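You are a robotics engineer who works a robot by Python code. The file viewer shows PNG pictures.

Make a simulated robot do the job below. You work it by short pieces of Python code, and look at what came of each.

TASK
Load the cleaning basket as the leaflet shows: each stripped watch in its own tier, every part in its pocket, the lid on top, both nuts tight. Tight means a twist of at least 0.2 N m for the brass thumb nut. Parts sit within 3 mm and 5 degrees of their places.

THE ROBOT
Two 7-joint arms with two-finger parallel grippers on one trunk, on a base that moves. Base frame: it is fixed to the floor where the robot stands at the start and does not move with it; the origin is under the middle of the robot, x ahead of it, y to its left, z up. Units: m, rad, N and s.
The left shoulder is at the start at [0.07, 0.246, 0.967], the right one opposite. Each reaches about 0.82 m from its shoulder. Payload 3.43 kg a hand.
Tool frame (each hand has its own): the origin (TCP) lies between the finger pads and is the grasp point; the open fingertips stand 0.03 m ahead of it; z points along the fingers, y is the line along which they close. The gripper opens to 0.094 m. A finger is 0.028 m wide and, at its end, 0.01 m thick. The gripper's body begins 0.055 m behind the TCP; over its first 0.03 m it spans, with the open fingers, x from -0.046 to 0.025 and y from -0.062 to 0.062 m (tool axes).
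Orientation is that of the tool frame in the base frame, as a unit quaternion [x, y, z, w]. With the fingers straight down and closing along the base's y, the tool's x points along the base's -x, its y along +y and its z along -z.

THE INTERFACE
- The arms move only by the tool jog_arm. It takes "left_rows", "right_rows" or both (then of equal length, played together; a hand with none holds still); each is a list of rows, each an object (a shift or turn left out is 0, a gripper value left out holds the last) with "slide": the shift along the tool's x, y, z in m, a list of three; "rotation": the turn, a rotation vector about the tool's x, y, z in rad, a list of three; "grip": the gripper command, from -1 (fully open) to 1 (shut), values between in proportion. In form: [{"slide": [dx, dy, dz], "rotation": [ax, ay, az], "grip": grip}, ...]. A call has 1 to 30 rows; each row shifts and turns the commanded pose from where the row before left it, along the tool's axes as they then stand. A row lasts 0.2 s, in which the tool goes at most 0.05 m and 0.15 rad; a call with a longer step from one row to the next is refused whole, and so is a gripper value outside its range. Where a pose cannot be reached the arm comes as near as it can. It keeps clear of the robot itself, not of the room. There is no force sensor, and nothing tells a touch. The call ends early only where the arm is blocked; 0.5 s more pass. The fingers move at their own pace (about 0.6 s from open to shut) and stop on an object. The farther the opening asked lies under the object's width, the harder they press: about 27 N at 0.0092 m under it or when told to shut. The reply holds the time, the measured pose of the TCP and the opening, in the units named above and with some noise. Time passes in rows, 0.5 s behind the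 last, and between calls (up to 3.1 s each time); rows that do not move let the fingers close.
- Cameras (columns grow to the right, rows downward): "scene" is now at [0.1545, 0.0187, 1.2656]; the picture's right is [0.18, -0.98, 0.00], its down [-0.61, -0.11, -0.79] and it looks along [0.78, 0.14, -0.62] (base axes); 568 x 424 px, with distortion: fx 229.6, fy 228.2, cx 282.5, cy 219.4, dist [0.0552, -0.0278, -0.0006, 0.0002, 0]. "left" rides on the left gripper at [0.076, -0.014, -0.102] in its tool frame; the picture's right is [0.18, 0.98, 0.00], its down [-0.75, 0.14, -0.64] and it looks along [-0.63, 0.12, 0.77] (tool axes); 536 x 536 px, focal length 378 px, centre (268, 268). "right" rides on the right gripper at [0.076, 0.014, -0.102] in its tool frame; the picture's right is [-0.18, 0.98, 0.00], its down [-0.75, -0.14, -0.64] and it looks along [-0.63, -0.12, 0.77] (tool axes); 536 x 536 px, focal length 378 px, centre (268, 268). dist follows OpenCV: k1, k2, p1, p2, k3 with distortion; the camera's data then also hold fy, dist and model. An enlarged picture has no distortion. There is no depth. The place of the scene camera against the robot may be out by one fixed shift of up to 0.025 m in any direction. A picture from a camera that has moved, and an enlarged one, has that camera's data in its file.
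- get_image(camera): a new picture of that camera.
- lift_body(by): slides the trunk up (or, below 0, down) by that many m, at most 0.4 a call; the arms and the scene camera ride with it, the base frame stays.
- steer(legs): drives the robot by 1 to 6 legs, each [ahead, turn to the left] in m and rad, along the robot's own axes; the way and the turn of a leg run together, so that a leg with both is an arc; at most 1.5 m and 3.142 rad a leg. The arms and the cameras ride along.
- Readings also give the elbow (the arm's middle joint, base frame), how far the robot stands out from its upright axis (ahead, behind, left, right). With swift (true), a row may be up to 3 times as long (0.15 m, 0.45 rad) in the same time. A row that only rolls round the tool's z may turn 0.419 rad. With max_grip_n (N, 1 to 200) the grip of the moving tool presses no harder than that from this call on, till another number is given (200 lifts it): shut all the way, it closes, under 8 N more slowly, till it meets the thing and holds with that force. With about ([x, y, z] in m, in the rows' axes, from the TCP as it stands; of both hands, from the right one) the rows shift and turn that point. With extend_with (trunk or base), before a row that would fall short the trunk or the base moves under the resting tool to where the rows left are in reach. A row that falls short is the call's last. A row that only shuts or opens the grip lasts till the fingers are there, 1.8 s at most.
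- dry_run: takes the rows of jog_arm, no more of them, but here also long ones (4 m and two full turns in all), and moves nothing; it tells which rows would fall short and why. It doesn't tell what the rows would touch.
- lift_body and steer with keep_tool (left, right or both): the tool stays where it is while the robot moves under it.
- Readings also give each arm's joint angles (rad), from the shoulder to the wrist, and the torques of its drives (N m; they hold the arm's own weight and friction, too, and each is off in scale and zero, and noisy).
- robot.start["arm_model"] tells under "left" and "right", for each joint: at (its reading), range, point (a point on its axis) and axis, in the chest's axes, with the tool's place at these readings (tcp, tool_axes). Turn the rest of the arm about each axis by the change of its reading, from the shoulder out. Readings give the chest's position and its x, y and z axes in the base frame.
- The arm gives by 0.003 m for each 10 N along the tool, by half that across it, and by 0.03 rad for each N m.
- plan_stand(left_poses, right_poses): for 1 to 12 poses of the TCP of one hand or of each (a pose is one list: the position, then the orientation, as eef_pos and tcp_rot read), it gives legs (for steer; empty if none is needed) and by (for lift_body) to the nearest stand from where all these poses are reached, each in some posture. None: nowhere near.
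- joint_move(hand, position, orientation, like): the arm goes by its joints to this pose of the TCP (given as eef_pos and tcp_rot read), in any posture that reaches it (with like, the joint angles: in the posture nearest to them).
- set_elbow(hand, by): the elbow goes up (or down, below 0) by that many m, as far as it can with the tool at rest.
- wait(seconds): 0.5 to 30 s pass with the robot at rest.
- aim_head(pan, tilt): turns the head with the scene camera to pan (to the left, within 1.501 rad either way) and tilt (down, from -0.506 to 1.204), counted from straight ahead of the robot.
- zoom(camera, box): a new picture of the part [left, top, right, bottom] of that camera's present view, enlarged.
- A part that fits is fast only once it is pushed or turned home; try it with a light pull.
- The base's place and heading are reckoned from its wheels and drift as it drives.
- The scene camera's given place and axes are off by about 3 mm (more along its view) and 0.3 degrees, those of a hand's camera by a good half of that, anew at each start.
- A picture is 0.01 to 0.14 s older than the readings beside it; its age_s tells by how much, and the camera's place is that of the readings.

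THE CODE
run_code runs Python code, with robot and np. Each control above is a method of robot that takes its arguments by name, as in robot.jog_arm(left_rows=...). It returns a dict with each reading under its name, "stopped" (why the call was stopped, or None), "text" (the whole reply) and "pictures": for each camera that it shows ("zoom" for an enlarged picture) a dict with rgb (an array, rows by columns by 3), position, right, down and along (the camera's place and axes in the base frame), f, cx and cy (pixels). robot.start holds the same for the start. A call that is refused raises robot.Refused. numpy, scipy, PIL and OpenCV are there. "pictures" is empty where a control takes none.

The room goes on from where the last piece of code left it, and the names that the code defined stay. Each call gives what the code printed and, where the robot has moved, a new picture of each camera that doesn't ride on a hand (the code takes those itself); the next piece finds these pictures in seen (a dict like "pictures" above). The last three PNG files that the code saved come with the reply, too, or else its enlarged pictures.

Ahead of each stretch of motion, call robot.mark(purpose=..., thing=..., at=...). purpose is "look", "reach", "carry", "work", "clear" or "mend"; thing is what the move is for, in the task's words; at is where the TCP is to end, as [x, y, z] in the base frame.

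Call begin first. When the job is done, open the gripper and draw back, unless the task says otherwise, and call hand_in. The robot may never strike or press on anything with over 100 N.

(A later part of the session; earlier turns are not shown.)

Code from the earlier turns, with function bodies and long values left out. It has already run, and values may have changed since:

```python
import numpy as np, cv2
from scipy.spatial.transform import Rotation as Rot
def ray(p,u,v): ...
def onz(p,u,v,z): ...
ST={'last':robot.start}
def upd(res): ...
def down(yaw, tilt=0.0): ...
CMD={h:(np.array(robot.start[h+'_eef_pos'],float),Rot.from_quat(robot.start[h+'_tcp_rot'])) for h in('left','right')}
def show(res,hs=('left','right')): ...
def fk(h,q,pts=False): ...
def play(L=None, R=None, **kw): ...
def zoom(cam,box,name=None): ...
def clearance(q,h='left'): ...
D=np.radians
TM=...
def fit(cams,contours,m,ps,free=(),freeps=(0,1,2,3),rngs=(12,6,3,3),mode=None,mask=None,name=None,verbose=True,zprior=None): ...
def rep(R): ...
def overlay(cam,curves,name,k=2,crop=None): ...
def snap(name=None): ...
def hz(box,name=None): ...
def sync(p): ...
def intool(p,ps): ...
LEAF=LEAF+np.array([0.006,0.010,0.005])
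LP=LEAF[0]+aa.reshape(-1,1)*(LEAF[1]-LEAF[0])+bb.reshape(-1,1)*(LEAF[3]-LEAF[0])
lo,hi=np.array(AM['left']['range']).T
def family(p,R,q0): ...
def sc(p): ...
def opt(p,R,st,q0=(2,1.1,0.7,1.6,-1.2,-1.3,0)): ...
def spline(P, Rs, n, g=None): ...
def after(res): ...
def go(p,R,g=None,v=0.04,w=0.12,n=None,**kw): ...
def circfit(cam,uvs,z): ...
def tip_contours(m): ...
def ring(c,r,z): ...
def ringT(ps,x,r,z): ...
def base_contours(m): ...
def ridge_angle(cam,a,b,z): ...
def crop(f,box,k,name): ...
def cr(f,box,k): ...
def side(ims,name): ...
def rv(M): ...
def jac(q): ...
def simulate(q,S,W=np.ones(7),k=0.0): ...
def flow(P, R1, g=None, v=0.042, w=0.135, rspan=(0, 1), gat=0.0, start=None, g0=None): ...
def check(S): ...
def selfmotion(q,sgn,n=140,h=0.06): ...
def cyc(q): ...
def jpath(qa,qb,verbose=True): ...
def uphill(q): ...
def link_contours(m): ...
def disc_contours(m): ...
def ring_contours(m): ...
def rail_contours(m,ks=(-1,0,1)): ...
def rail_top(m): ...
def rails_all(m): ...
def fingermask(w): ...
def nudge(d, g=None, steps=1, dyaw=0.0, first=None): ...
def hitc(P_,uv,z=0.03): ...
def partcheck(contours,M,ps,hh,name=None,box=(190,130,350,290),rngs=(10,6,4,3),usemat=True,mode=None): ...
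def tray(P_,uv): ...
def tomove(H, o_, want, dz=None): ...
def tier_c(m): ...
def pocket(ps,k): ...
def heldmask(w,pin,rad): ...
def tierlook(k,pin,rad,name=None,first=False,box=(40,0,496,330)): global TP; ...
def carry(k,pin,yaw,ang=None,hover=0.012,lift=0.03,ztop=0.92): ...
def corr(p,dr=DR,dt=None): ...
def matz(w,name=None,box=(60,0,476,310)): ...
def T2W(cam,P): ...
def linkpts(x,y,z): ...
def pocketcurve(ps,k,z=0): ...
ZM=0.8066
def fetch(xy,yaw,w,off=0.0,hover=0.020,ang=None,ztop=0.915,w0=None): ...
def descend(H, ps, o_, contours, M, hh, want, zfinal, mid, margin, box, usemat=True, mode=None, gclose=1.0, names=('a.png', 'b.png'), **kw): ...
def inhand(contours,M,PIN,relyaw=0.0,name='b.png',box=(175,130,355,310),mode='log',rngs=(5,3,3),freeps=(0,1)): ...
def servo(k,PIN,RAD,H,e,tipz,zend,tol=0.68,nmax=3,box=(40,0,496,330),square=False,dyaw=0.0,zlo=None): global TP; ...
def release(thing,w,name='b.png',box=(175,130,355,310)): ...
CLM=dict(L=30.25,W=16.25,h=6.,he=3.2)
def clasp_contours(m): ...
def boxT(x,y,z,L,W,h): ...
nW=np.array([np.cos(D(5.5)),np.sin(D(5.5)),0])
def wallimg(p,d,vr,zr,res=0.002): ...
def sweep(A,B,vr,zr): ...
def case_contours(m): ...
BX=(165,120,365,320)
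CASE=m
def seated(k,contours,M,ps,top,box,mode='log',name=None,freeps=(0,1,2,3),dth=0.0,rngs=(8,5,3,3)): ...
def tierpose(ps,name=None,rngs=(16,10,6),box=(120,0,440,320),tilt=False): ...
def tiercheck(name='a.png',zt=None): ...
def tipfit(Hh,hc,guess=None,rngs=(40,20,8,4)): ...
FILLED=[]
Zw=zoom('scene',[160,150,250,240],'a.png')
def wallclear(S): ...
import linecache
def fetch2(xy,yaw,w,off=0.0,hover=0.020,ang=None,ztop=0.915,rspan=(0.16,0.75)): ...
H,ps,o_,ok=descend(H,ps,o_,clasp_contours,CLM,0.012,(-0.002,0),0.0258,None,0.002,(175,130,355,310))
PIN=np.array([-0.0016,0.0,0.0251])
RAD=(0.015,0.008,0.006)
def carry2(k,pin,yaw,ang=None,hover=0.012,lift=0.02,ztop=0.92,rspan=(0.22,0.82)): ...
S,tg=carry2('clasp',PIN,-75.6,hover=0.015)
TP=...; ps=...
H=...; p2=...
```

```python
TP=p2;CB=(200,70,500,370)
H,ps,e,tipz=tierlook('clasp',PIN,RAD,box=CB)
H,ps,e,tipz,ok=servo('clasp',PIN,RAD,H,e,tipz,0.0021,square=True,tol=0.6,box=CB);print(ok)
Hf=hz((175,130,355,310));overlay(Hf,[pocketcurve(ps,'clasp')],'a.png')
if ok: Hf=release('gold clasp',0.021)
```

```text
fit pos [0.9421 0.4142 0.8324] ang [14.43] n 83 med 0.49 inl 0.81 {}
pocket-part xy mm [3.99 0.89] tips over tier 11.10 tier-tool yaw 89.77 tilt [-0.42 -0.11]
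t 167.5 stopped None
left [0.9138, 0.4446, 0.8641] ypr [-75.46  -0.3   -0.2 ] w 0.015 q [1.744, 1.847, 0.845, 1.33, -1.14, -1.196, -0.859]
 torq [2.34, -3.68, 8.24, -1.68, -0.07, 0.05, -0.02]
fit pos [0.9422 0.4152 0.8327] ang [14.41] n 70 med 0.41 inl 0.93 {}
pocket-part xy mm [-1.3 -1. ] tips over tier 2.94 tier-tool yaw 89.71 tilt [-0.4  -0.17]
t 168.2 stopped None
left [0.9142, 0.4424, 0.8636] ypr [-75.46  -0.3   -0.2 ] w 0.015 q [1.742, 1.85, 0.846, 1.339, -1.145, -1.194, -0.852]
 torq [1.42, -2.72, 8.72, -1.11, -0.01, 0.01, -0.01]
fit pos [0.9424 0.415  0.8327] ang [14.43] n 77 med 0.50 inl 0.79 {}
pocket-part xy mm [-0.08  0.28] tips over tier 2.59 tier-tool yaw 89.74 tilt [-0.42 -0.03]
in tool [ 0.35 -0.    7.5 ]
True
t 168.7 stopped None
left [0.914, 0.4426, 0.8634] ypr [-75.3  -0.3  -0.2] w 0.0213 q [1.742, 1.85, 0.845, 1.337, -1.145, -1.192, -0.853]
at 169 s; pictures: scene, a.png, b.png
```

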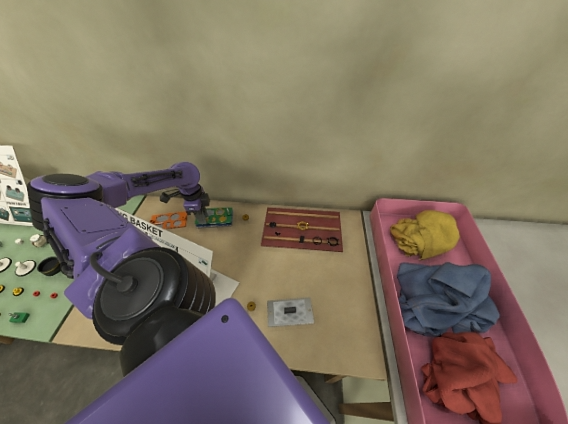

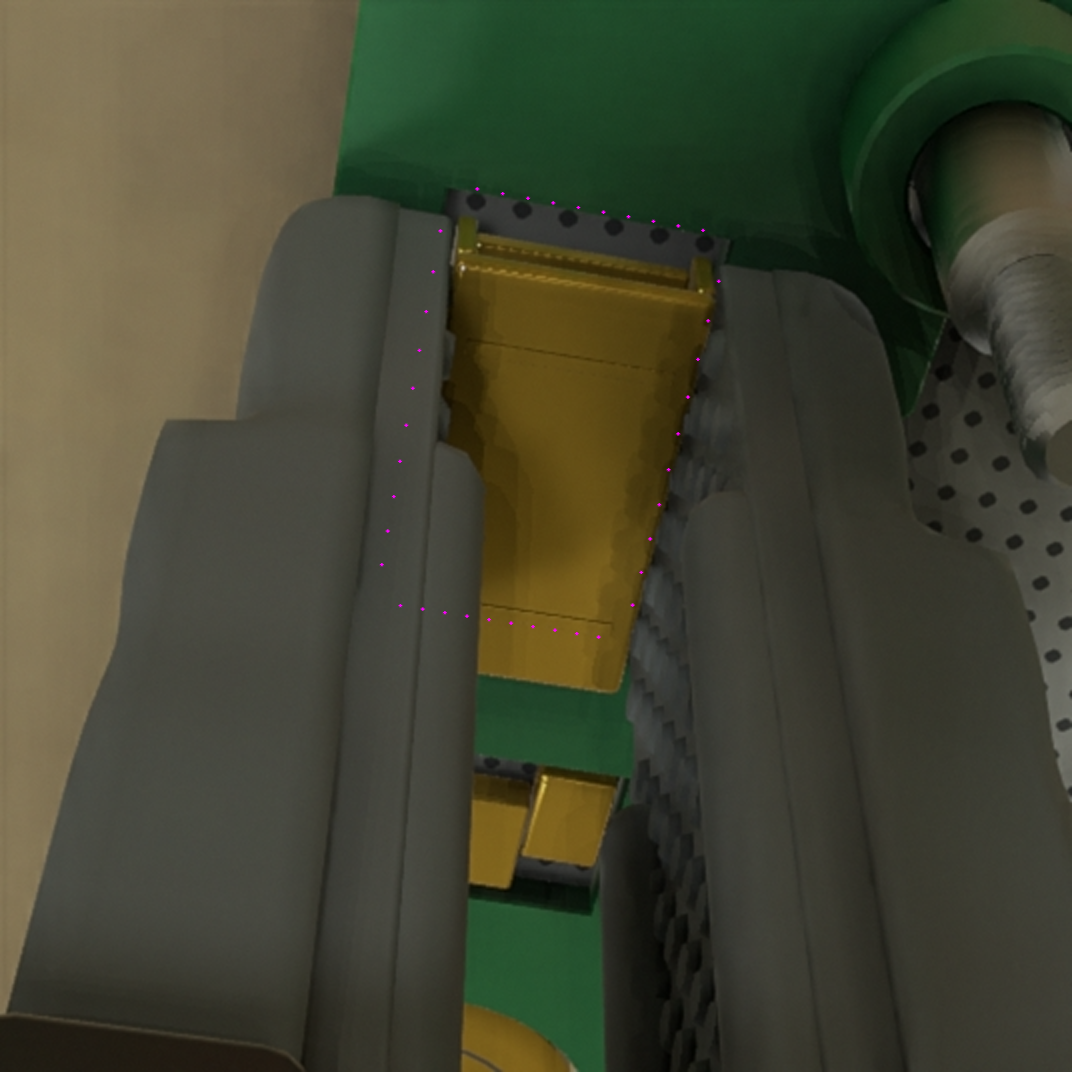

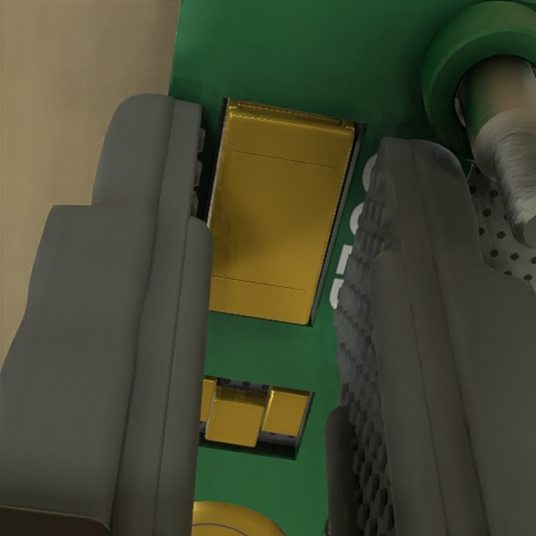

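```python
FILLED.append('clasp');TP=np.r_[0.9415,0.4142,0.8308,D(14.45)]
print(ST['last'].keys())
```

```text
dict_keys(['stopped', 'text', 'time', 'left_eef_pos', 'left_tcp_rot', 'left_width', 'left_joint angles', 'left_joint torques', 'left_elbow', 'right_eef_pos', 'right_tcp_rot', 'right_width', 'right_joint angles', 'right_joint torques', 'right_elbow', "left joints allow a turn about the tool's z of", 'trunk travel left (down, up)', 'robot x, y, heading', 'stands out', 'chest position', 'chest axes', 'head pan, tilt', 'pictures'])
at 169 s; pictures: none, as the robot has not moved
```

```python
def line(p0,y0,p1,y1,n=16,zt=0.92):
    p0=np.array(p0,float);p1=np.array(p1,float)
    return flow([np.r_[p0[:2],zt-0.01],np.r_[(p0+p1)[:2]/2,zt],np.r_[p1[:2],zt-0.01],p1],(down(D(y1)),D(y1-y0)),start=(p0,down(D(y0))),rspan=(0.1,0.9))
q0=np.array(ST['last']['left_joint angles']);p0=CMD['left'][0]
PC=[0.964,0.0645,0.846];PB=[0.950,0.443,0.865];PO=[0.90,0.59,0.832];PT=[0.9413,0.4146,0.871]
qc,mn,el=simulate(q0,line(p0,-75.4,PC,-84));print('case',qc,mn,el)
def table(q,step=6):
    fam=selfmotion(q,-1,n=70)[::-1]+[np.array(q)]+selfmotion(q,1,n=70)
    for x in fam[::step]:
        ds,el=clearance(x);print(x.round(2),el.round(3),round(ds.min(),3))
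    return fam
famc=table(qc,4)
qb,mn,el=simulate(qc,line(PC,-84,PB,-75.6));print('base',qb,mn,el)
qo,mn,el=simulate(qb,line(PB,-75.6,PO,-70));print('orange',qo,mn,el)
famo=table(qo,5)
```

```text
case [ 1.464  0.992  1.041  1.286 -1.135 -1.126 -0.231] 0.092 [0.775 0.268 1.224]
[ 0.51  0.85  2.55  1.29 -1.64 -1.74 -0.12] [0.718 0.285 1.094] 0.043
[ 0.6   0.92  2.37  1.29 -1.57 -1.65 -0.12] [0.729 0.291 1.113] 0.063
[ 0.71  0.97  2.19  1.29 -1.5  -1.57 -0.13] [0.738 0.294 1.131] 0.081
[ 0.82  1.01  2.    1.29 -1.44 -1.49 -0.13] [0.746 0.294 1.147] 0.099
[ 0.95  1.03  1.82  1.29 -1.39 -1.42 -0.14] [0.753 0.292 1.163] 0.114
[ 1.07  1.04  1.63  1.29 -1.33 -1.35 -0.16] [0.759 0.289 1.178] 0.129
[ 1.2   1.04  1.45  1.29 -1.28 -1.28 -0.17] [0.764 0.285 1.192] 0.142
[ 1.32  1.03  1.27  1.29 -1.22 -1.22 -0.2 ] [0.769 0.279 1.206] 0.155
[ 1.44  1.    1.09  1.29 -1.15 -1.14 -0.22] [0.774 0.271 1.221] 0.168
[ 1.54  0.96  0.91  1.29 -1.08 -1.07 -0.26] [0.778 0.26  1.235] 0.179
[ 1.64  0.91  0.74  1.29 -0.99 -0.99 -0.31] [0.781 0.248 1.25 ] 0.19
[ 1.72  0.84  0.58  1.29 -0.88 -0.91 -0.37] [0.784 0.233 1.264] 0.202
[ 1.78  0.77  0.44  1.29 -0.75 -0.84 -0.44] [0.785 0.215 1.277] 0.212
[ 1.82  0.69  0.31  1.29 -0.6  -0.77 -0.53] [0.785 0.197 1.287] 0.221
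[ 1.84  0.62  0.2   1.29 -0.45 -0.72 -0.64] [0.783 0.179 1.295] 0.229
[ 1.86  0.54  0.1   1.29 -0.28 -0.68 -0.75] [0.781 0.161 1.301] 0.235
[ 1.86  0.47  0.01  1.29 -0.1  -0.65 -0.86] [0.778 0.143 1.304] 0.24
[ 1.86  0.4  -0.07  1.29  0.08 -0.64 -0.98] [0.774 0.126 1.306] 0.244
[ 1.85  0.33 -0.15  1.29  0.26 -0.64 -1.09] [0.769 0.11  1.306] 0.248
[ 1.84  0.27 -0.23  1.29  0.45 -0.65 -1.2 ] [0.763 0.093 1.304] 0.251
[ 1.82  0.2  -0.31  1.29  0.64 -0.68 -1.3 ] [0.757 0.077 1.3  ] 0.254
[ 1.79  0.13 -0.39  1.29  0.83 -0.72 -1.38] [0.75  0.06  1.295] 0.256
[ 1.76  0.06 -0.49  1.29  1.01 -0.77 -1.45] [0.741 0.044 1.287] 0.258
[ 1.72 -0.01 -0.59  1.29  1.2  -0.84 -1.51] [0.732 0.028 1.276] 0.259
[ 1.66 -0.08 -0.69  1.29  1.37 -0.92 -1.54] [0.722 0.014 1.263] 0.259
[ 1.6  -0.15 -0.81  1.29  1.54 -1.01 -1.55] [0.711 0.001 1.247] 0.259
base [ 1.675  1.673  0.806  1.153 -0.967 -1.136 -0.958] 0.116 [0.668 0.429 1.237]
orange [ 2.52   1.821 -0.018  0.625 -0.796 -1.213 -1.375] 0.049 [0.653 0.429 1.182]
[ 2.95  2.21  0.92  0.62 -1.95 -1.67 -1.29] [0.637 0.398 1.104] 0.01
[ 2.84  2.15  0.77  0.62 -1.74 -1.6  -1.27] [0.633 0.41  1.116] 0.004
[ 2.74  2.09  0.61  0.62 -1.53 -1.51 -1.26] [0.632 0.419 1.131] 0.013
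[ 2.64  2.02  0.45  0.62 -1.32 -1.43 -1.27] [0.635 0.426 1.146] 0.024
[ 2.57  1.94  0.28  0.62 -1.12 -1.34 -1.3 ] [0.64  0.429 1.161] 0.033
[ 2.53  1.86  0.1   0.62 -0.91 -1.26 -1.35] [0.648 0.43  1.175] 0.043
[ 2.53  1.79 -0.1   0.63 -0.72 -1.19 -1.4 ] [0.656 0.428 1.186] 0.053
[ 2.59  1.74 -0.32  0.63 -0.55 -1.14 -1.45] [0.664 0.425 1.194] 0.061
[ 2.71  1.7  -0.56  0.63 -0.42 -1.11 -1.49] [0.67  0.421 1.199] 0.066
[ 2.86  1.68 -0.79  0.63 -0.33 -1.09 -1.52] [0.674 0.419 1.202] 0.07
at 169 s; pictures: none, as the robot has not moved
```

```python
S_=sc(Zw)
print([onz(S_,*px,0.806+0.0084).round(4) for px in [(40,331),(183,315)]])
h1=onz(S_,40,331,0.8144);h2=onz(S_,183,315,0.8144);dv=h2-h1
OP=np.r_[(h1+h2)[:2]/2,0.806,np.arctan2(dv[1],dv[0])+np.pi/2];print(OP,np.degrees(OP[3]),np.linalg.norm(dv))
print(ST['last']['stands out'],ST['last']['robot x, y, heading'],ST['last']['chest position'],ST['last']['trunk travel left (down, up)'])
print(LEAF,LP.shape)
Sc=sc(seen['scene']);print('front edge',[onz(Sc,*px,0.801).round(3) for px in [(60,344),(120,351),(300,370),(385,379)]])
ax=dv/np.linalg.norm(dv)
def best(q):
    fam=selfmotion(q,-1,n=70)[::-1]+[np.array(q)]+selfmotion(q,1,n=70);c=[clearance(x)[0].min() for x in fam];i=int(np.argmax(c));return round(c[i],3),fam[i].round(2)
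for off in (0,0.015,0.03,0.045):
    P=np.r_[OP[:2],0.832]+ax*off
    q,mn,el=simulate(qb,line(PB,-75.6,P,np.degrees(OP[3])-90));print(off,q,mn,best(q))
```

```text
[array([0.8799, 0.6456, 0.8144]), array([0.9187, 0.5348, 0.8144])]
[0.8993 0.5902 0.806  0.3369] 19.304123060826416 0.11742263818812046
[0.409, 0.272, 0.755, 0.512] [0.2886, 0.047, -0.658] [0.2889, 0.0449, 1.2584] [-0.834, 0.006]
[[0.526 0.297 0.8  ]
 [0.676 0.257 1.067]
 [0.778 0.655 1.067]
 [0.628 0.695 0.8  ]] (1200, 3)
front edge [array([0.441, 0.673, 0.801]), array([0.457, 0.499, 0.801]), array([0.503, 0.01 , 0.801]), array([ 0.527, -0.207,  0.801])]
0 [ 2.507  1.822 -0.003  0.63  -0.8   -1.213 -1.386] 0.049 (np.float64(0.072), array([ 2.94,  1.67, -0.92,  0.63, -0.29, -1.08, -1.54]))
0.015 [ 2.417  1.78  -0.001  0.707 -0.75  -1.16  -1.354] 0.058 (np.float64(0.079), array([ 2.97,  1.63, -0.95,  0.71, -0.31, -1.04, -1.51]))
0.03 [ 2.341  1.73  -0.014  0.77  -0.691 -1.107 -1.334] 0.068 (np.float64(0.085), array([ 2.94,  1.61, -0.91,  0.77, -0.35, -1.01, -1.46]))
0.045 [ 2.286  1.658 -0.081  0.824 -0.584 -1.039 -1.34 ] 0.081 (np.float64(0.091), array([ 2.94,  1.59, -0.88,  0.82, -0.4 , -0.99, -1.42]))
at 169 s; pictures: none, as the robot has not moved
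```

```python
CH={'d':np.zeros(3),'a':0.0}
def chest():
    s=ST['last'];c=np.array(s['chest position']);Rc=Rot.from_matrix(np.array(s['chest axes']).T)
    return c+CH['d'],Rot.from_euler('z',CH['a'])*Rc
def sim2(q,S):
    c,Rc=chest();q=np.array(q,float);mn=9;lim=9;err=0
    for p,R,_ in S:
        q,m_,el=simulate(q,[(p,R,None)]);mn=min(mn,m_);lim=min(lim,np.min(np.minimum(q-lo,hi-q)))
        t,B=fk('left',q);err=max(err,np.linalg.norm(Rc.apply(t)+c-p))
    return q,mn,round(lim,2),round(err,4),el
PO=np.r_[OP[:2],0.832]
tour=[('orange',PO,-70.7),('base',PT,-75.6),('blink',[0.917,0.154,0.836],-96),('linkp',[0.921,0.4065,0.876],14.4),('bcase',[0.915,-0.053,0.845],-84),('casep',PB,-75.6),('lid',[0.65,0.06,0.84],-84),('lidp',PT,-75.6),('nut1',[0.643,0.183,0.835],-84),('post',[0.927,0.471,0.89],-75),('nut2',[0.98,0.30,0.835],-75),('post2',[0.956,0.357,0.89],-75)]
for dy in (0,0.06,0.10,0.14):
    CH['d']=np.zeros(3);q=qb.copy()
    for k in np.linspace(0,1,6):
        CH['d']=np.array([-0.095*dy,dy,0])*k;q,_,_=simulate(q,[(np.array(PB)+[0,0,0.05],down(D(-75.6)),None)])
    print('== dy',dy,q);pp,yy=np.array(PB)+[0,0,0.05],-75.6
    for nm,P,yw in tour:
        q,mn,lim,err,el=sim2(q,line(pp,yy,P,yw));pp,yy=P,yw
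        print(nm,q.round(2),'clear',mn,'lim',lim,'err',err,'best here',best(q)[0] if nm in('orange','nut1') else '')
CH['d']=np.zeros(3)
```

```text
== dy 0 [ 1.722  1.8    1.001  1.26  -1.082 -1.368 -0.823]
orange [ 2.51  1.82  0.    0.63 -0.81 -1.22 -1.38] clear 0.048 lim 0.46 err 0.0005 best here 0.072
base [ 1.54  1.71  0.98  1.29 -1.06 -1.15 -0.83] clear 0.065 lim 0.66 err 0.0005 best here 
blink [ 1.41  1.31  1.08  1.57 -1.33 -1.08 -0.43] clear 0.12 lim 0.76 err 0.0004 best here 
linkp [ 1.53  1.8   1.03  1.42 -1.14 -1.17  0.82] clear 0.108 lim 0.7 err 0.0005 best here 
bcase [ 1.34  0.78  1.24  1.28 -1.25 -1.25  0.07] clear 0.113 lim 0.7 err 0.0005 best here 
casep [ 1.46  1.66  0.98  1.15 -0.93 -1.11 -0.98] clear 0.12 lim 0.79 err 0.0005 best here 
lid [ 1.19  1.21  1.1   2.31 -1.94 -1.3   0.88] clear 0.062 lim 0.02 err 0.0006 best here 
lidp [ 1.47  1.71  1.04  1.29 -1.05 -1.14 -0.83] clear 0.067 lim 0.02 err 0.0005 best here 
nut1 [ 1.27  1.7   0.81  2.43 -2.18 -1.09  0.53] clear 0.009 lim -0.12 err 0.0003 best here 0.032
post [ 1.51  1.81  1.05  1.25 -1.02 -1.21 -0.94] clear 0.005 lim -0.1 err 0.0003 best here 
nut2 [ 1.34  1.4   1.08  1.21 -1.03 -1.05 -0.64] clear 0.117 lim 0.72 err 0.0004 best here 
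post2 [ 1.48  1.66  1.12  1.38 -1.11 -1.23 -0.63] clear 0.136 lim 0.88 err 0.0005 best here 
== dy 0.06 [ 1.708  1.75   1.014  1.378 -1.127 -1.361 -0.652]
orange [ 1.96  1.77  0.43  0.98 -0.87 -1.07 -1.18] clear 0.055 lim 0.62 err 0.0004 best here 0.086
base [ 1.63  1.66  0.93  1.39 -1.14 -1.17 -0.64] clear 0.058 lim 0.61 err 0.0006 best here 
blink [ 1.47  1.14  1.01  1.5  -1.28 -1.08 -0.35] clear 0.118 lim 0.82 err 0.0004 best here 
linkp [ 1.68  1.74  0.92  1.51 -1.22 -1.21  1.02] clear 0.104 lim 0.76 err 0.0004 best here 
bcase [ 1.37  0.55  1.19  1.04 -1.12 -1.25  0.03] clear 0.108 lim 0.76 err 0.0005 best here 
casep [ 1.54  1.63  0.96  1.28 -1.05 -1.13 -0.77] clear 0.116 lim 0.84 err 0.0004 best here 
lid [ 1.3   0.98  1.06  2.19 -1.81 -1.3   0.96] clear 0.062 lim 0.14 err 0.0005 best here 
lidp [ 1.56  1.66  0.99  1.39 -1.13 -1.16 -0.64] clear 0.067 lim 0.14 err 0.0005 best here 
nut1 [ 1.31  1.43  0.86  2.38 -2.08 -1.18  0.74] clear 0.009 lim -0.07 err 0.0003 best here 0.032
post [ 1.63  1.8   1.    1.38 -1.13 -1.25 -0.74] clear 0.005 lim -0.06 err 0.0004 best here 
nut2 [ 1.43  1.29  1.01  1.23 -1.06 -1.05 -0.5 ] clear 0.11 lim 0.73 err 0.0004 best here 
post2 [ 1.6   1.58  1.02  1.44 -1.15 -1.24 -0.47] clear 0.137 lim 0.97 err 0.0004 best here 
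== dy 0.1 [ 1.704  1.697  1.013  1.432 -1.144 -1.354 -0.548]
orange [ 1.84  1.77  0.58  1.13 -0.98 -1.05 -1.02] clear 0.052 lim 0.62 err 0.0004 best here 0.092
base [ 1.63  1.6   0.93  1.43 -1.16 -1.16 -0.53] clear 0.055 lim 0.61 err 0.0005 best here 
blink [ 1.47  1.02  1.02  1.43 -1.24 -1.09 -0.3 ] clear 0.12 lim 0.86 err 0.0004 best here 
linkp [ 1.72  1.67  0.88  1.55 -1.24 -1.21  1.12] clear 0.106 lim 0.82 err 0.0006 best here 
bcase [ 1.34  0.39  1.2   0.81 -1.05 -1.29 -0.02] clear 0.11 lim 0.78 err 0.0004 best here 
casep [ 1.54  1.58  0.97  1.33 -1.1  -1.13 -0.66] clear 0.116 lim 0.82 err 0.0005 best here 
lid [ 1.34  0.84  1.07  2.08 -1.72 -1.29  0.97] clear 0.062 lim 0.22 err 0.0005 best here 
lidp [ 1.56  1.6   1.    1.43 -1.16 -1.16 -0.53] clear 0.067 lim 0.23 err 0.0005 best here 
nut1 [ 1.31  1.26  0.92  2.33 -1.99 -1.22  0.84] clear 0.008 lim -0.01 err 0.0005 best here 0.032
post [ 1.64  1.76  1.    1.45 -1.17 -1.25 -0.62] clear 0.005 lim -0.01 err 0.0003 best here 
nut2 [ 1.43  1.21  1.01  1.22 -1.06 -1.06 -0.42] clear 0.11 lim 0.77 err 0.0005 best here 
post2 [ 1.6   1.5   1.01  1.45 -1.16 -1.24 -0.38] clear 0.14 lim 1.03 err 0.0005 best here 
== dy 0.14 [ 1.699  1.631  1.01   1.467 -1.153 -1.345 -0.451]
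orange [ 1.76  1.75  0.66  1.24 -1.06 -1.03 -0.88] clear 0.051 lim 0.63 err 0.0005 best here 0.091
base [ 1.62  1.52  0.94  1.46 -1.18 -1.16 -0.44] clear 0.055 lim 0.62 err 0.0004 best here 
blink [ 1.45  0.9   1.04  1.34 -1.2  -1.11 -0.28] clear 0.123 lim 0.89 err 0.0004 best here 
linkp [ 1.76  1.59  0.83  1.57 -1.25 -1.19  1.22] clear 0.111 lim 0.84 err 0.0005 best here 
bcase [ 1.27  0.13  1.23  0.38 -0.94 -1.37 -0.16] clear 0.115 lim 0.35 err 0.0007 best here 
casep [ 1.54  1.52  0.98  1.37 -1.12 -1.14 -0.55] clear 0.116 lim 0.5 err 0.0005 best here 
lid [ 1.38  0.7   1.08  1.97 -1.64 -1.27  0.96] clear 0.062 lim 0.31 err 0.0004 best here 
lidp [ 1.56  1.53  1.    1.46 -1.18 -1.16 -0.43] clear 0.067 lim 0.32 err 0.0004 best here 
nut1 [ 1.34  1.11  0.96  2.26 -1.9  -1.24  0.9 ] clear 0.008 lim 0.07 err 0.0005 best here 0.032
post [ 1.65  1.7   0.99  1.5  -1.2  -1.25 -0.51] clear 0.005 lim 0.07 err 0.0004 best here 
nut2 [ 1.43  1.12  1.02  1.18 -1.05 -1.08 -0.35] clear 0.111 lim 0.83 err 0.0005 best here 
post2 [ 1.61  1.41  1.    1.45 -1.15 -1.23 -0.29] clear 0.143 lim 1.04 err 0.0004 best here
at 169 s; pictures: none, as the robot has not moved
```

```python
edge=lambda a,b:a+np.linspace(0,1,30)[:,None]*(b-a)
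LE=[edge(LEAF[i],LEAF[(i+1)%4]) for i in range(4)]
Zl=zoom('scene',[60,160,260,340]);overlay(sc(Zl),LE,'a.png')
overlay(sc(robot.start['pictures']['scene']),LE,'b.png')
for x in famc:
    el=clearance(x)[1]
    if 0.95>x[2]>-0.35 and round(x[2]*100)%3==0:
        q1_,mn1,l1,_,_=sim2(x,line(PC,-84,PB,-75.6));q2_,mn2,l2,_,e2=sim2(q1_,line(PB,-75.6,PO,-70.7));q3_,mn3,l3,_,_=sim2(q2_,line(PO,-70.7,PT,-75.6));q4_,mn4,l4,_,_=sim2(q3_,line(PT,-75.6,[0.917,0.154,0.836],-96))
        print('rise %.3f'%(el[2]-1.224),x.round(2),'| base',q1_.round(2),mn1,'| orange',q2_.round(2),mn2,l2,'| back',q3_.round(2),mn3,l3,'| mat',q4_.round(2),mn4)
```

```text
rise 0.015 [ 1.57  0.95  0.87  1.29 -1.05 -1.05 -0.27] | base [ 1.96  1.72  0.6   1.15 -1.04 -1.19 -0.93] 0.106 | orange [ 2.55  1.92  0.25  0.63 -1.07 -1.32 -1.32] 0.035 0.42 | back [ 1.84  1.75  0.76  1.29 -1.13 -1.22 -0.8 ] 0.047 0.6 | mat [ 1.6   1.27  0.83  1.57 -1.29 -1.01 -0.45] 0.108
rise 0.022 [ 1.62  0.92  0.78  1.29 -1.01 -1.01 -0.29] | base [ 2.13  1.76  0.5   1.15 -1.1  -1.25 -0.9 ] 0.097 | orange [ 2.58  1.96  0.34  0.63 -1.18 -1.36 -1.3 ] 0.029 0.38 | back [ 2.    1.79  0.66  1.29 -1.17 -1.27 -0.78] 0.039 0.54 | mat [ 1.69  1.25  0.72  1.57 -1.26 -0.98 -0.46] 0.1
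rise 0.033 [ 1.68  0.88  0.66  1.29 -0.93 -0.95 -0.33] | base [ 2.38  1.88  0.45  1.15 -1.26 -1.4  -0.84] 0.075 | orange [ 2.65  2.02  0.47  0.63 -1.34 -1.44 -1.28] 0.023 0.32 | back [ 2.24  1.88  0.56  1.29 -1.27 -1.39 -0.74] 0.029 0.45 | mat [ 1.8   1.19  0.56  1.57 -1.21 -0.91 -0.49] 0.083
rise 0.043 [ 1.74  0.83  0.54  1.29 -0.85 -0.89 -0.38] | base [ 2.58  2.03  0.5   1.15 -1.42 -1.58 -0.81] 0.044 | orange [ 2.72  2.08  0.6   0.63 -1.51 -1.51 -1.27] 0.014 0.25 | back [ 2.49  2.03  0.54  1.29 -1.42 -1.58 -0.7 ] 0.02 0.34 | mat [ 1.91  1.11  0.37  1.57 -1.13 -0.81 -0.54] 0.058
rise 0.047 [ 1.75  0.81  0.51  1.29 -0.82 -0.87 -0.4 ] | base [ 3.1   1.47 -0.84  1.15 -0.74 -0.99 -1.07] 0.139 | orange [ 3.28  1.65 -1.35  0.63 -0.18 -1.06 -1.58] 0.076 -0.31 | back [ 3.01  1.4  -0.79  1.29 -0.76 -0.92 -1.  ] 0.086 -0.3 | mat [ 1.95  1.06  0.3   1.57 -1.08 -0.76 -0.57] 0.163
rise 0.074 [ 1.85  0.58  0.15  1.29 -0.36 -0.69 -0.69] | base [ 2.61  1.38 -0.51  1.15 -0.55 -0.9  -1.18] 0.154 | orange [ 3.05  1.66 -1.07  0.63 -0.24 -1.07 -1.56] 0.074 -0.09 | back [ 2.55  1.25 -0.56  1.29 -0.44 -0.78 -1.2 ] 0.086 -0.04 | mat [ 2.01  0.73 -0.05  1.57 -0.53 -0.47 -0.98] 0.181
rise 0.075 [ 1.85  0.56  0.12  1.29 -0.32 -0.68 -0.72] | base [ 2.56  1.37 -0.49  1.15 -0.51 -0.89 -1.2 ] 0.156 | orange [ 3.03  1.66 -1.04  0.63 -0.25 -1.07 -1.56] 0.073 -0.07 | back [ 2.52  1.23 -0.55  1.29 -0.4  -0.77 -1.23] 0.086 -0.02 | mat [ 2.01  0.71 -0.07  1.57 -0.48 -0.46 -1.02] 0.182
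rise 0.079 [ 1.86  0.49  0.03  1.29 -0.15 -0.66 -0.83] | base [ 2.41  1.29 -0.45  1.15 -0.34 -0.84 -1.3 ] 0.165 | orange [ 2.95  1.67 -0.92  0.63 -0.28 -1.08 -1.54] 0.072 0.02 | back [ 2.41  1.16 -0.54  1.29 -0.24 -0.73 -1.34] 0.086 0.09 | mat [ 2.    0.64 -0.12  1.57 -0.29 -0.43 -1.17] 0.188
rise 0.081 [ 1.86  0.44 -0.03  1.29 -0.01 -0.64 -0.92] | base [ 2.32  1.24 -0.46  1.15 -0.2  -0.8  -1.39] 0.172 | orange [ 2.87  1.67 -0.82  0.63 -0.32 -1.08 -1.53] 0.071 0.1 | back [ 2.33  1.11 -0.54  1.29 -0.09 -0.71 -1.43] 0.086 0.19 | mat [ 1.99  0.59 -0.16  1.57 -0.13 -0.41 -1.3 ] 0.192
rise 0.082 [ 1.86  0.39 -0.09  1.29  0.13 -0.64 -1.  ] | base [ 2.24  1.18 -0.47  1.15 -0.05 -0.78 -1.47] 0.177 | orange [ 2.78  1.68 -0.69  0.63 -0.36 -1.09 -1.52] 0.069 0.19 | back [ 2.26  1.06 -0.56  1.29  0.07 -0.7  -1.53] 0.085 0.31 | mat [ 1.98  0.54 -0.2   1.57  0.04 -0.4  -1.42] 0.192
rise 0.082 [ 1.85  0.33 -0.15  1.29  0.26 -0.64 -1.09] | base [ 2.17  1.13 -0.49  1.15  0.1  -0.77 -1.56] 0.181 | orange [ 2.68  1.7  -0.53  0.63 -0.43 -1.11 -1.5 ] 0.066 0.29 | back [ 2.19  1.   -0.58  1.29  0.25 -0.69 -1.64] 0.085 0.46 | mat [ 1.97  0.49 -0.24  1.57  0.22 -0.4  -1.57] 0.192
rise 0.080 [ 1.84  0.28 -0.21  1.29  0.4  -0.65 -1.17] | base [ 2.11  1.08 -0.52  1.15  0.25 -0.77 -1.64] 0.185 | orange [ 2.58  1.73 -0.34  0.63 -0.53 -1.13 -1.46] 0.062 0.39 | back [ 2.11  0.94 -0.61  1.29  0.45 -0.71 -1.75] 0.083 0.6 | mat [ 1.95  0.43 -0.28  1.57  0.43 -0.42 -1.71] 0.192
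rise 0.078 [ 1.83  0.23 -0.27  1.29  0.55 -0.66 -1.25] | base [ 2.05  1.02 -0.55  1.15  0.41 -0.78 -1.72] 0.189 | orange [ 2.51  1.8  -0.08  0.63 -0.73 -1.19 -1.4 ] 0.052 0.46 | back [ 1.47  1.71  1.04  1.29 -1.05 -1.14 -0.83] 0.07 0.67 | mat [ 1.36  1.32  1.15  1.57 -1.34 -1.1  -0.43] 0.123
rise 0.075 [ 1.81  0.18 -0.33  1.29  0.69 -0.69 -1.32] | base [ 1.99  0.97 -0.58  1.15  0.57 -0.8  -1.8 ] 0.192 | orange [ 1.24  1.38  0.21  0.63  0.43 -1.03 -1.78] 0.093 0.6 | back [ 2.12  0.94 -0.6   1.29  0.42 -0.7  -1.73] 0.096 0.58 | mat [ 1.96  0.44 -0.28  1.57  0.4  -0.42 -1.69] 0.192
at 169 s; pictures: a.png, b.png
```

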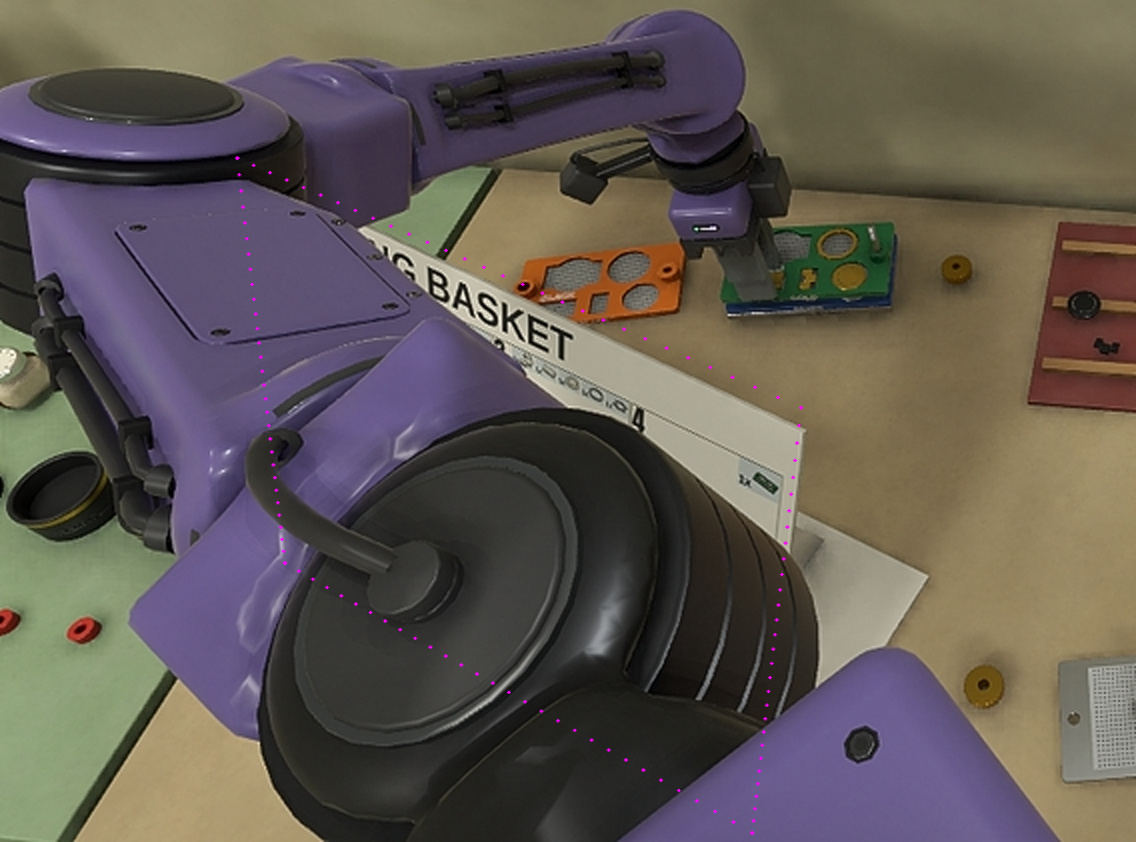

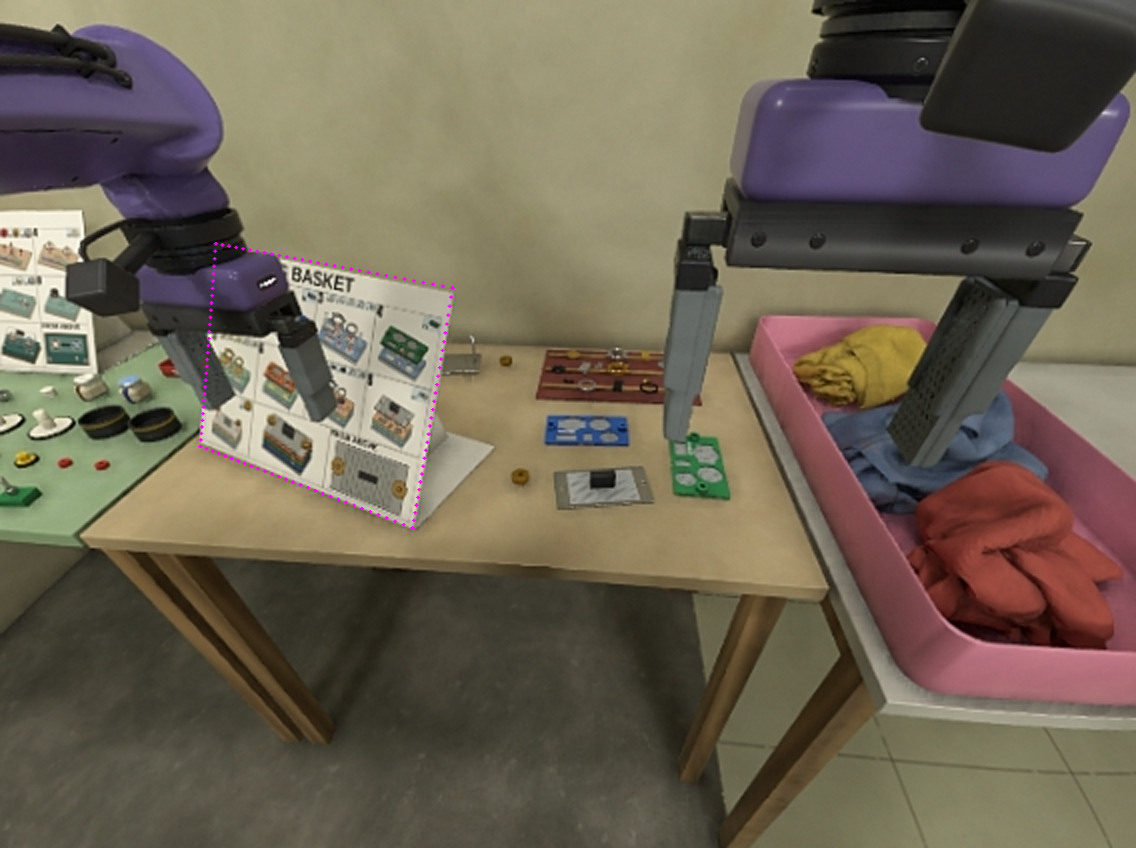

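```python
keys=sorted([k for k in linecache.cache if str(k).startswith('code')],key=lambda s:int(s[4:]))
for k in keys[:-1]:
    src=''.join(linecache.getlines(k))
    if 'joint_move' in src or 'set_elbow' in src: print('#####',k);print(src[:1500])
print('orange family B');famB=table(np.array([1.24,1.38,0.21,0.63,0.43,-1.03,-1.78]),6)
def tri(c1,u1,c2,u2):
    d1=ray(c1,*u1);d2=ray(c2,*u2);d1=d1[-1] if isinstance(d1,tuple) else d1;d2=d2[-1] if isinstance(d2,tuple) else d2
    A=np.c_[d1,-d2];s=np.linalg.lstsq(A,c2['position']-c1['position'],rcond=None)[0];a=c1['position']+s[0]*d1;b=c2['position']+s[1]*d2;return (a+b)/2,np.linalg.norm(a-b)
print(tri(sc(robot.start['pictures']['scene']),(226.8,143.5),sc(Zl),(402,215.3)))
```

```text
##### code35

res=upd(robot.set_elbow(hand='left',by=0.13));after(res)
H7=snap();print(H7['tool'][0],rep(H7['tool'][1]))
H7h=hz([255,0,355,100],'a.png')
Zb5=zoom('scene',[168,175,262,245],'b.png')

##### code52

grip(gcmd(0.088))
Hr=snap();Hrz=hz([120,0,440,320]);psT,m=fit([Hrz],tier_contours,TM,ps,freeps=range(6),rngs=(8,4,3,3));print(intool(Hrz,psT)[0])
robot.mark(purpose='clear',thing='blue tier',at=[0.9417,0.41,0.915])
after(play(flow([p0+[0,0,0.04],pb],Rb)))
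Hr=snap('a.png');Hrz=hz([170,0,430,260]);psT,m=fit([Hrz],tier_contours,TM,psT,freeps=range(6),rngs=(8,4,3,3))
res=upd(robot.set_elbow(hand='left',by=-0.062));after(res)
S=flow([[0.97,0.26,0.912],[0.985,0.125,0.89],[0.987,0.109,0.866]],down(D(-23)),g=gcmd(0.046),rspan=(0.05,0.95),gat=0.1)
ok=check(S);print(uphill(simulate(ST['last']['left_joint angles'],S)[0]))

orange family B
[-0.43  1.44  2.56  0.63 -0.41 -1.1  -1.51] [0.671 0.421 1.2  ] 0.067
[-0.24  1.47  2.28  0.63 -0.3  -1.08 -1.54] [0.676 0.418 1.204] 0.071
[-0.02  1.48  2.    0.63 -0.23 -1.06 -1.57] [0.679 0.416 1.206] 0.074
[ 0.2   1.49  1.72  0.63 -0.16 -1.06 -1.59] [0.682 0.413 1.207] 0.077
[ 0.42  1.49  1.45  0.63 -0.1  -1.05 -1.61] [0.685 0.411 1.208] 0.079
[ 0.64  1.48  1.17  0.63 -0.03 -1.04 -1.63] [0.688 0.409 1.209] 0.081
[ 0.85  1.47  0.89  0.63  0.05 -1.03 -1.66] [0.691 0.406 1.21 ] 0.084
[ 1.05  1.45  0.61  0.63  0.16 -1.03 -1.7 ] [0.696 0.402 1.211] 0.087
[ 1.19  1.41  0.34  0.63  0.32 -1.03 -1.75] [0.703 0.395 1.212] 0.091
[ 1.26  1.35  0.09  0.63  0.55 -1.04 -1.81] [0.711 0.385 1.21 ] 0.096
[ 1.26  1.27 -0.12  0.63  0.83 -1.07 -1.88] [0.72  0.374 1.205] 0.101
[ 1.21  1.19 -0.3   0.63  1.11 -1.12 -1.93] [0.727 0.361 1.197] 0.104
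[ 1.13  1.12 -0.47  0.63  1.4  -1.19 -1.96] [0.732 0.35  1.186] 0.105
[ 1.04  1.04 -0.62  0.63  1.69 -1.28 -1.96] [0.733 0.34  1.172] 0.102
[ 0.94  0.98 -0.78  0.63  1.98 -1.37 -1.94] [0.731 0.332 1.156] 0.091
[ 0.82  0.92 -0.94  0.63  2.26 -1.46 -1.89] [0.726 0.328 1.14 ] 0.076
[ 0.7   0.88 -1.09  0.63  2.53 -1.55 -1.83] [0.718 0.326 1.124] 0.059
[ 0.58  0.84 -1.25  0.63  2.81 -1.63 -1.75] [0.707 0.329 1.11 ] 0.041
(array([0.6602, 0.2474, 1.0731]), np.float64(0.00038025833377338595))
at 169 s; pictures: none, as the robot has not moved
```

```python
c1=sc(robot.start['pictures']['scene']);c2=sc(Zl)
def rd(c,u):
    d=ray(c,*u);return d[-1] if isinstance(d,tuple) else d
n1=np.cross(rd(c1,(107.5,121.5)),rd(c1,(226.8,143.5)));n2=np.cross(rd(c2,(182.5,112)),rd(c2,(402,215.3)));de=np.cross(n1,n2);de/=np.linalg.norm(de);print(de)
TR=np.array([0.6602,0.2474,1.0731]);TL=onz(c1,107.5,121.5,1.0731);BR=onz(c1,207,263.5,0.801);BL=onz(c1,100.5,223,0.801);print(TL,BR,BL,onz(sc(seen['scene']),88,194,1.0731))
LEAF=np.array([BR,TR,TL,BL]);uu,vv=np.meshgrid(np.linspace(0,1,40),np.linspace(0,1,30));uu=uu.ravel()[:,None];vv=vv.ravel()[:,None]
LP=(1-vv)*((1-uu)*BR+uu*BL)+vv*((1-uu)*TR+uu*TL)
print('now',clearance(q0)[0].round(3))
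for q in ([2.52,1.82,0,0.63,-0.8,-1.21,-1.38],[2.78,1.68,-0.69,0.63,-0.36,-1.09,-1.52],[1.24,1.38,0.21,0.63,0.43,-1.03,-1.78],[1.21,1.19,-0.3,0.63,1.11,-1.12,-1.93]): print(q,clearance(np.array(q))[0].round(3))
def toolpose(q):
    c,Rc=chest();t,B=fk('left',q);return Rc.apply(t)+c,Rc*Rot.from_matrix(B)
qa,_,_=simulate(q0,flow([p0+[0,0,0.055]],CMD['left'][1]))
qh,_,_=simulate(qc,[(np.array(PC)+[0,0,0.06],down(D(-84)),None)])
fam=selfmotion(qh,1,n=90);qt=min(fam,key=lambda x:abs(x[4]-0.8));print(qa,qt.round(2))
for k in np.linspace(0,1,9):
    q=qa+(qt-qa)*k;t,R=toolpose(q);print(t.round(3),np.round(np.degrees(np.arccos(-R.apply([0,0,1])[2])),1),clearance(q)[0].min().round(3),wallclear([(t,R,0)]))
```

```text
[ 0.2684  0.9633 -0.0113]
[0.7573 0.6339 1.0731] [0.5256 0.2933 0.801 ] [0.6262 0.6901 0.801 ] [0.7696 0.6431 1.0731]
now [0.226 0.177 0.102 0.091 0.198 0.191]
[2.52, 1.82, 0, 0.63, -0.8, -1.21, -1.38] [0.21  0.121 0.067 0.056 0.16  0.168]
[2.78, 1.68, -0.69, 0.63, -0.36, -1.09, -1.52] [0.211 0.133 0.089 0.077 0.157 0.165]
[1.24, 1.38, 0.21, 0.63, 0.43, -1.03, -1.78] [0.206 0.139 0.112 0.102 0.157 0.165]
[1.21, 1.19, -0.3, 0.63, 1.11, -1.12, -1.93] [0.197 0.129 0.119 0.115 0.159 0.166]
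[ 1.711  1.957  1.07   1.445 -1.166 -1.417 -0.749] [ 1.97  0.1  -0.43  1.42  0.79 -0.77 -1.36]
[0.912 0.444 0.92 ] 0.4 0.107 0.0617
[0.914 0.325 0.887] 12.6 0.122 0.0686
[0.895 0.233 0.866] 22.1 0.147 0.0892
[0.87  0.169 0.853] 28.3 0.177 0.1153
[0.853 0.13  0.845] 30.8 0.198 0.1348
[0.851 0.108 0.841] 29.2 0.211 0.139
[0.87  0.096 0.846] 23.3 0.227 0.1242
[0.91  0.085 0.865] 13.4 0.243 0.0929
[0.964 0.064 0.906] 0.0 0.251 0.0527
at 169 s; pictures: none, as the robot has not moved
```

```python
xy=np.array([0.9641,0.0645])
Hf=snap();sync(Hf);S,tg=fetch(xy,-84,0.046,hover=0.028);print(tg,wallclear(S))
if check(S) and wallclear(S)>0.01:
    robot.mark(purpose='reach',thing='gold case',at=[float(tg[0]),float(tg[1]),0.8465])
    r=play(S);show(r,('left',));print(uphill(np.array(r['left_joint angles'])))
    res=upd(robot.set_elbow(hand='left',by=0.10));after(res)
    H,ps,o_=partcheck(case_contours,CASE,np.r_[xy,ZM+0.015,D(6)],0.015,'a.png',box=(185,95,385,295),rngs=(16,10,6,3),mode='log')
    Hw=snap('b.png')
```

```text
[0.9641 0.0645 0.8646] 0.0528
sim q [ 1.522  1.019  1.02   1.331 -1.124 -1.163 -0.207] min clear 0.093 elbow [0.774 0.275 1.234] rows 13
every row is in reach
t 171.8 stopped None
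left [0.9622, 0.0641, 0.8636] ypr [-83.92   0.09  -0.24] w 0.046 q [1.497, 1.037, 1.072, 1.34, -1.136, -1.194, -0.195]
(array([ 1.93,  0.36, -0.14,  1.34,  0.19, -0.66, -1.04]), np.float64(1.321), np.float64(0.169), 38)
t 173.7 stopped None
left [0.9623, 0.0641, 0.8637] ypr [-84.41  -0.07  -0.25] w 0.046 q [1.937, 0.592, 0.124, 1.347, -0.374, -0.723, -0.674]
 torq [13.25, -3.63, 3.16, -6.82, 0.1, -0.14, 0.0] elbow [0.7768, 0.1756, 1.3106] leaflet clear [0.23 0.22 0.27 0.28 0.36 0.33]
fit pos [0.9636 0.069  0.8126] ang [5.8] n 275 med 0.28 inl 0.95 {}
fit pos [0.9638 0.0655 0.8216] ang [5.84] n 133 med 0.29 inl 0.92 {}
in tool mm [ 0.87  2.73 42.58] rel yaw 90.14 tool [0.9613 0.0646 0.8642] [-84.3   -0.21  -0.21]
at 174 s; pictures: scene, a.png, b.png
```

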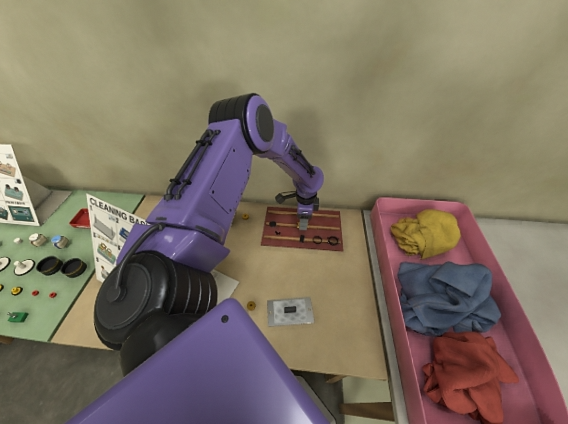

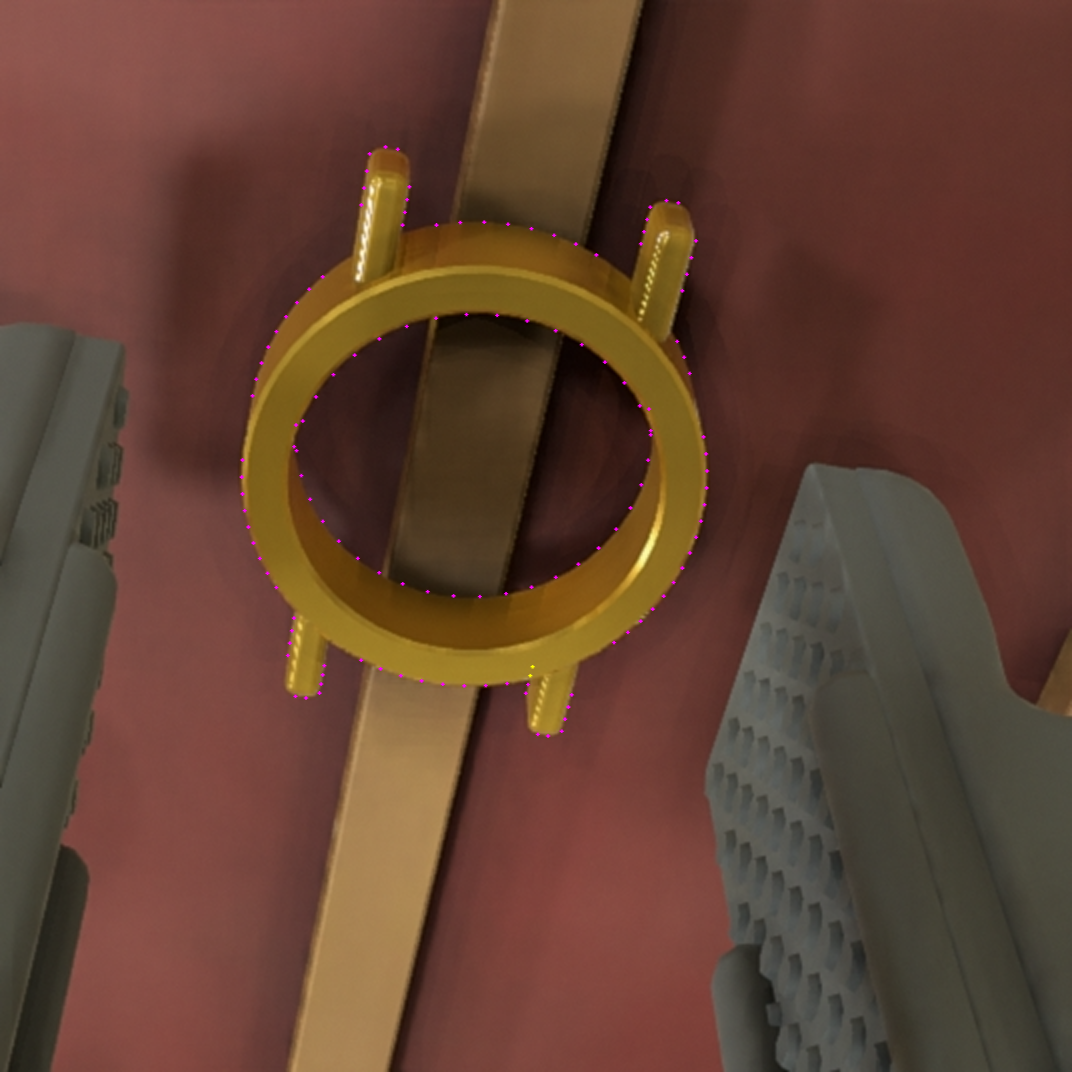

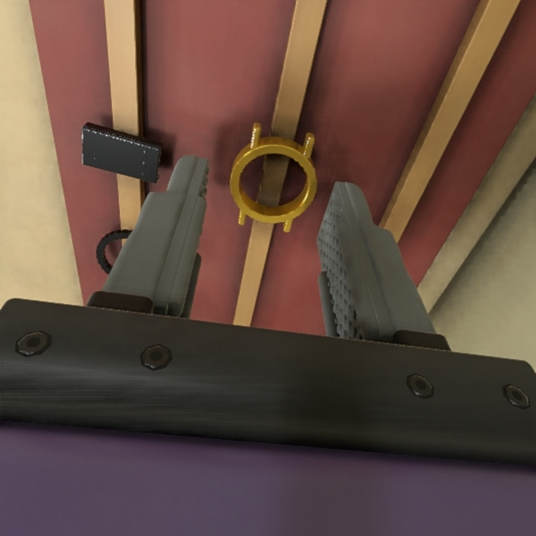

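```python
H,ps,o_,ok=descend(H,ps,o_,case_contours,CASE,0.015,(0.0,0),0.0236,None,0.003,BX,mode='log');print(ok,ST['last']['left_width'])
```

```text
t 174.9 stopped None
left [0.9662, 0.0658, 0.843] ypr [-84.41  -0.07  -0.25] w 0.046 q [1.859, 0.592, 0.155, 1.285, -0.365, -0.714, -0.696]
 torq [13.3, -2.05, 3.17, -6.81, -0.03, 0.05, 0.0]
fit pos [0.9644 0.069  0.8135] ang [5.76] n 244 med 0.31 inl 0.91 {}
fit pos [0.9645 0.0658 0.8225] ang [5.8] n 132 med 0.41 inl 0.92 {}
in tool mm [ 0.51 -0.42 22.76] rel yaw 90.13 tool [0.9651 0.0654 0.8452] [-84.33  -0.22  -0.22]
t 175.5 stopped None
left [0.9663, 0.066, 0.8427] ypr [-84.41  -0.07  -0.25] w 0.035 q [1.857, 0.592, 0.155, 1.283, -0.365, -0.714, -0.696]
fit pos [0.9643 0.069  0.8136] ang [5.77] n 267 med 0.32 inl 0.93 {}
fit pos [0.965  0.0657 0.8226] ang [5.78] n 111 med 0.42 inl 0.68 {}
in tool mm [ 0.21 -0.03 22.37] rel yaw 90.11 tool [0.9652 0.0655 0.845 ] [-84.33  -0.22  -0.22]
True 0.035
at 176 s; pictures: scene, a.png, b.png
```

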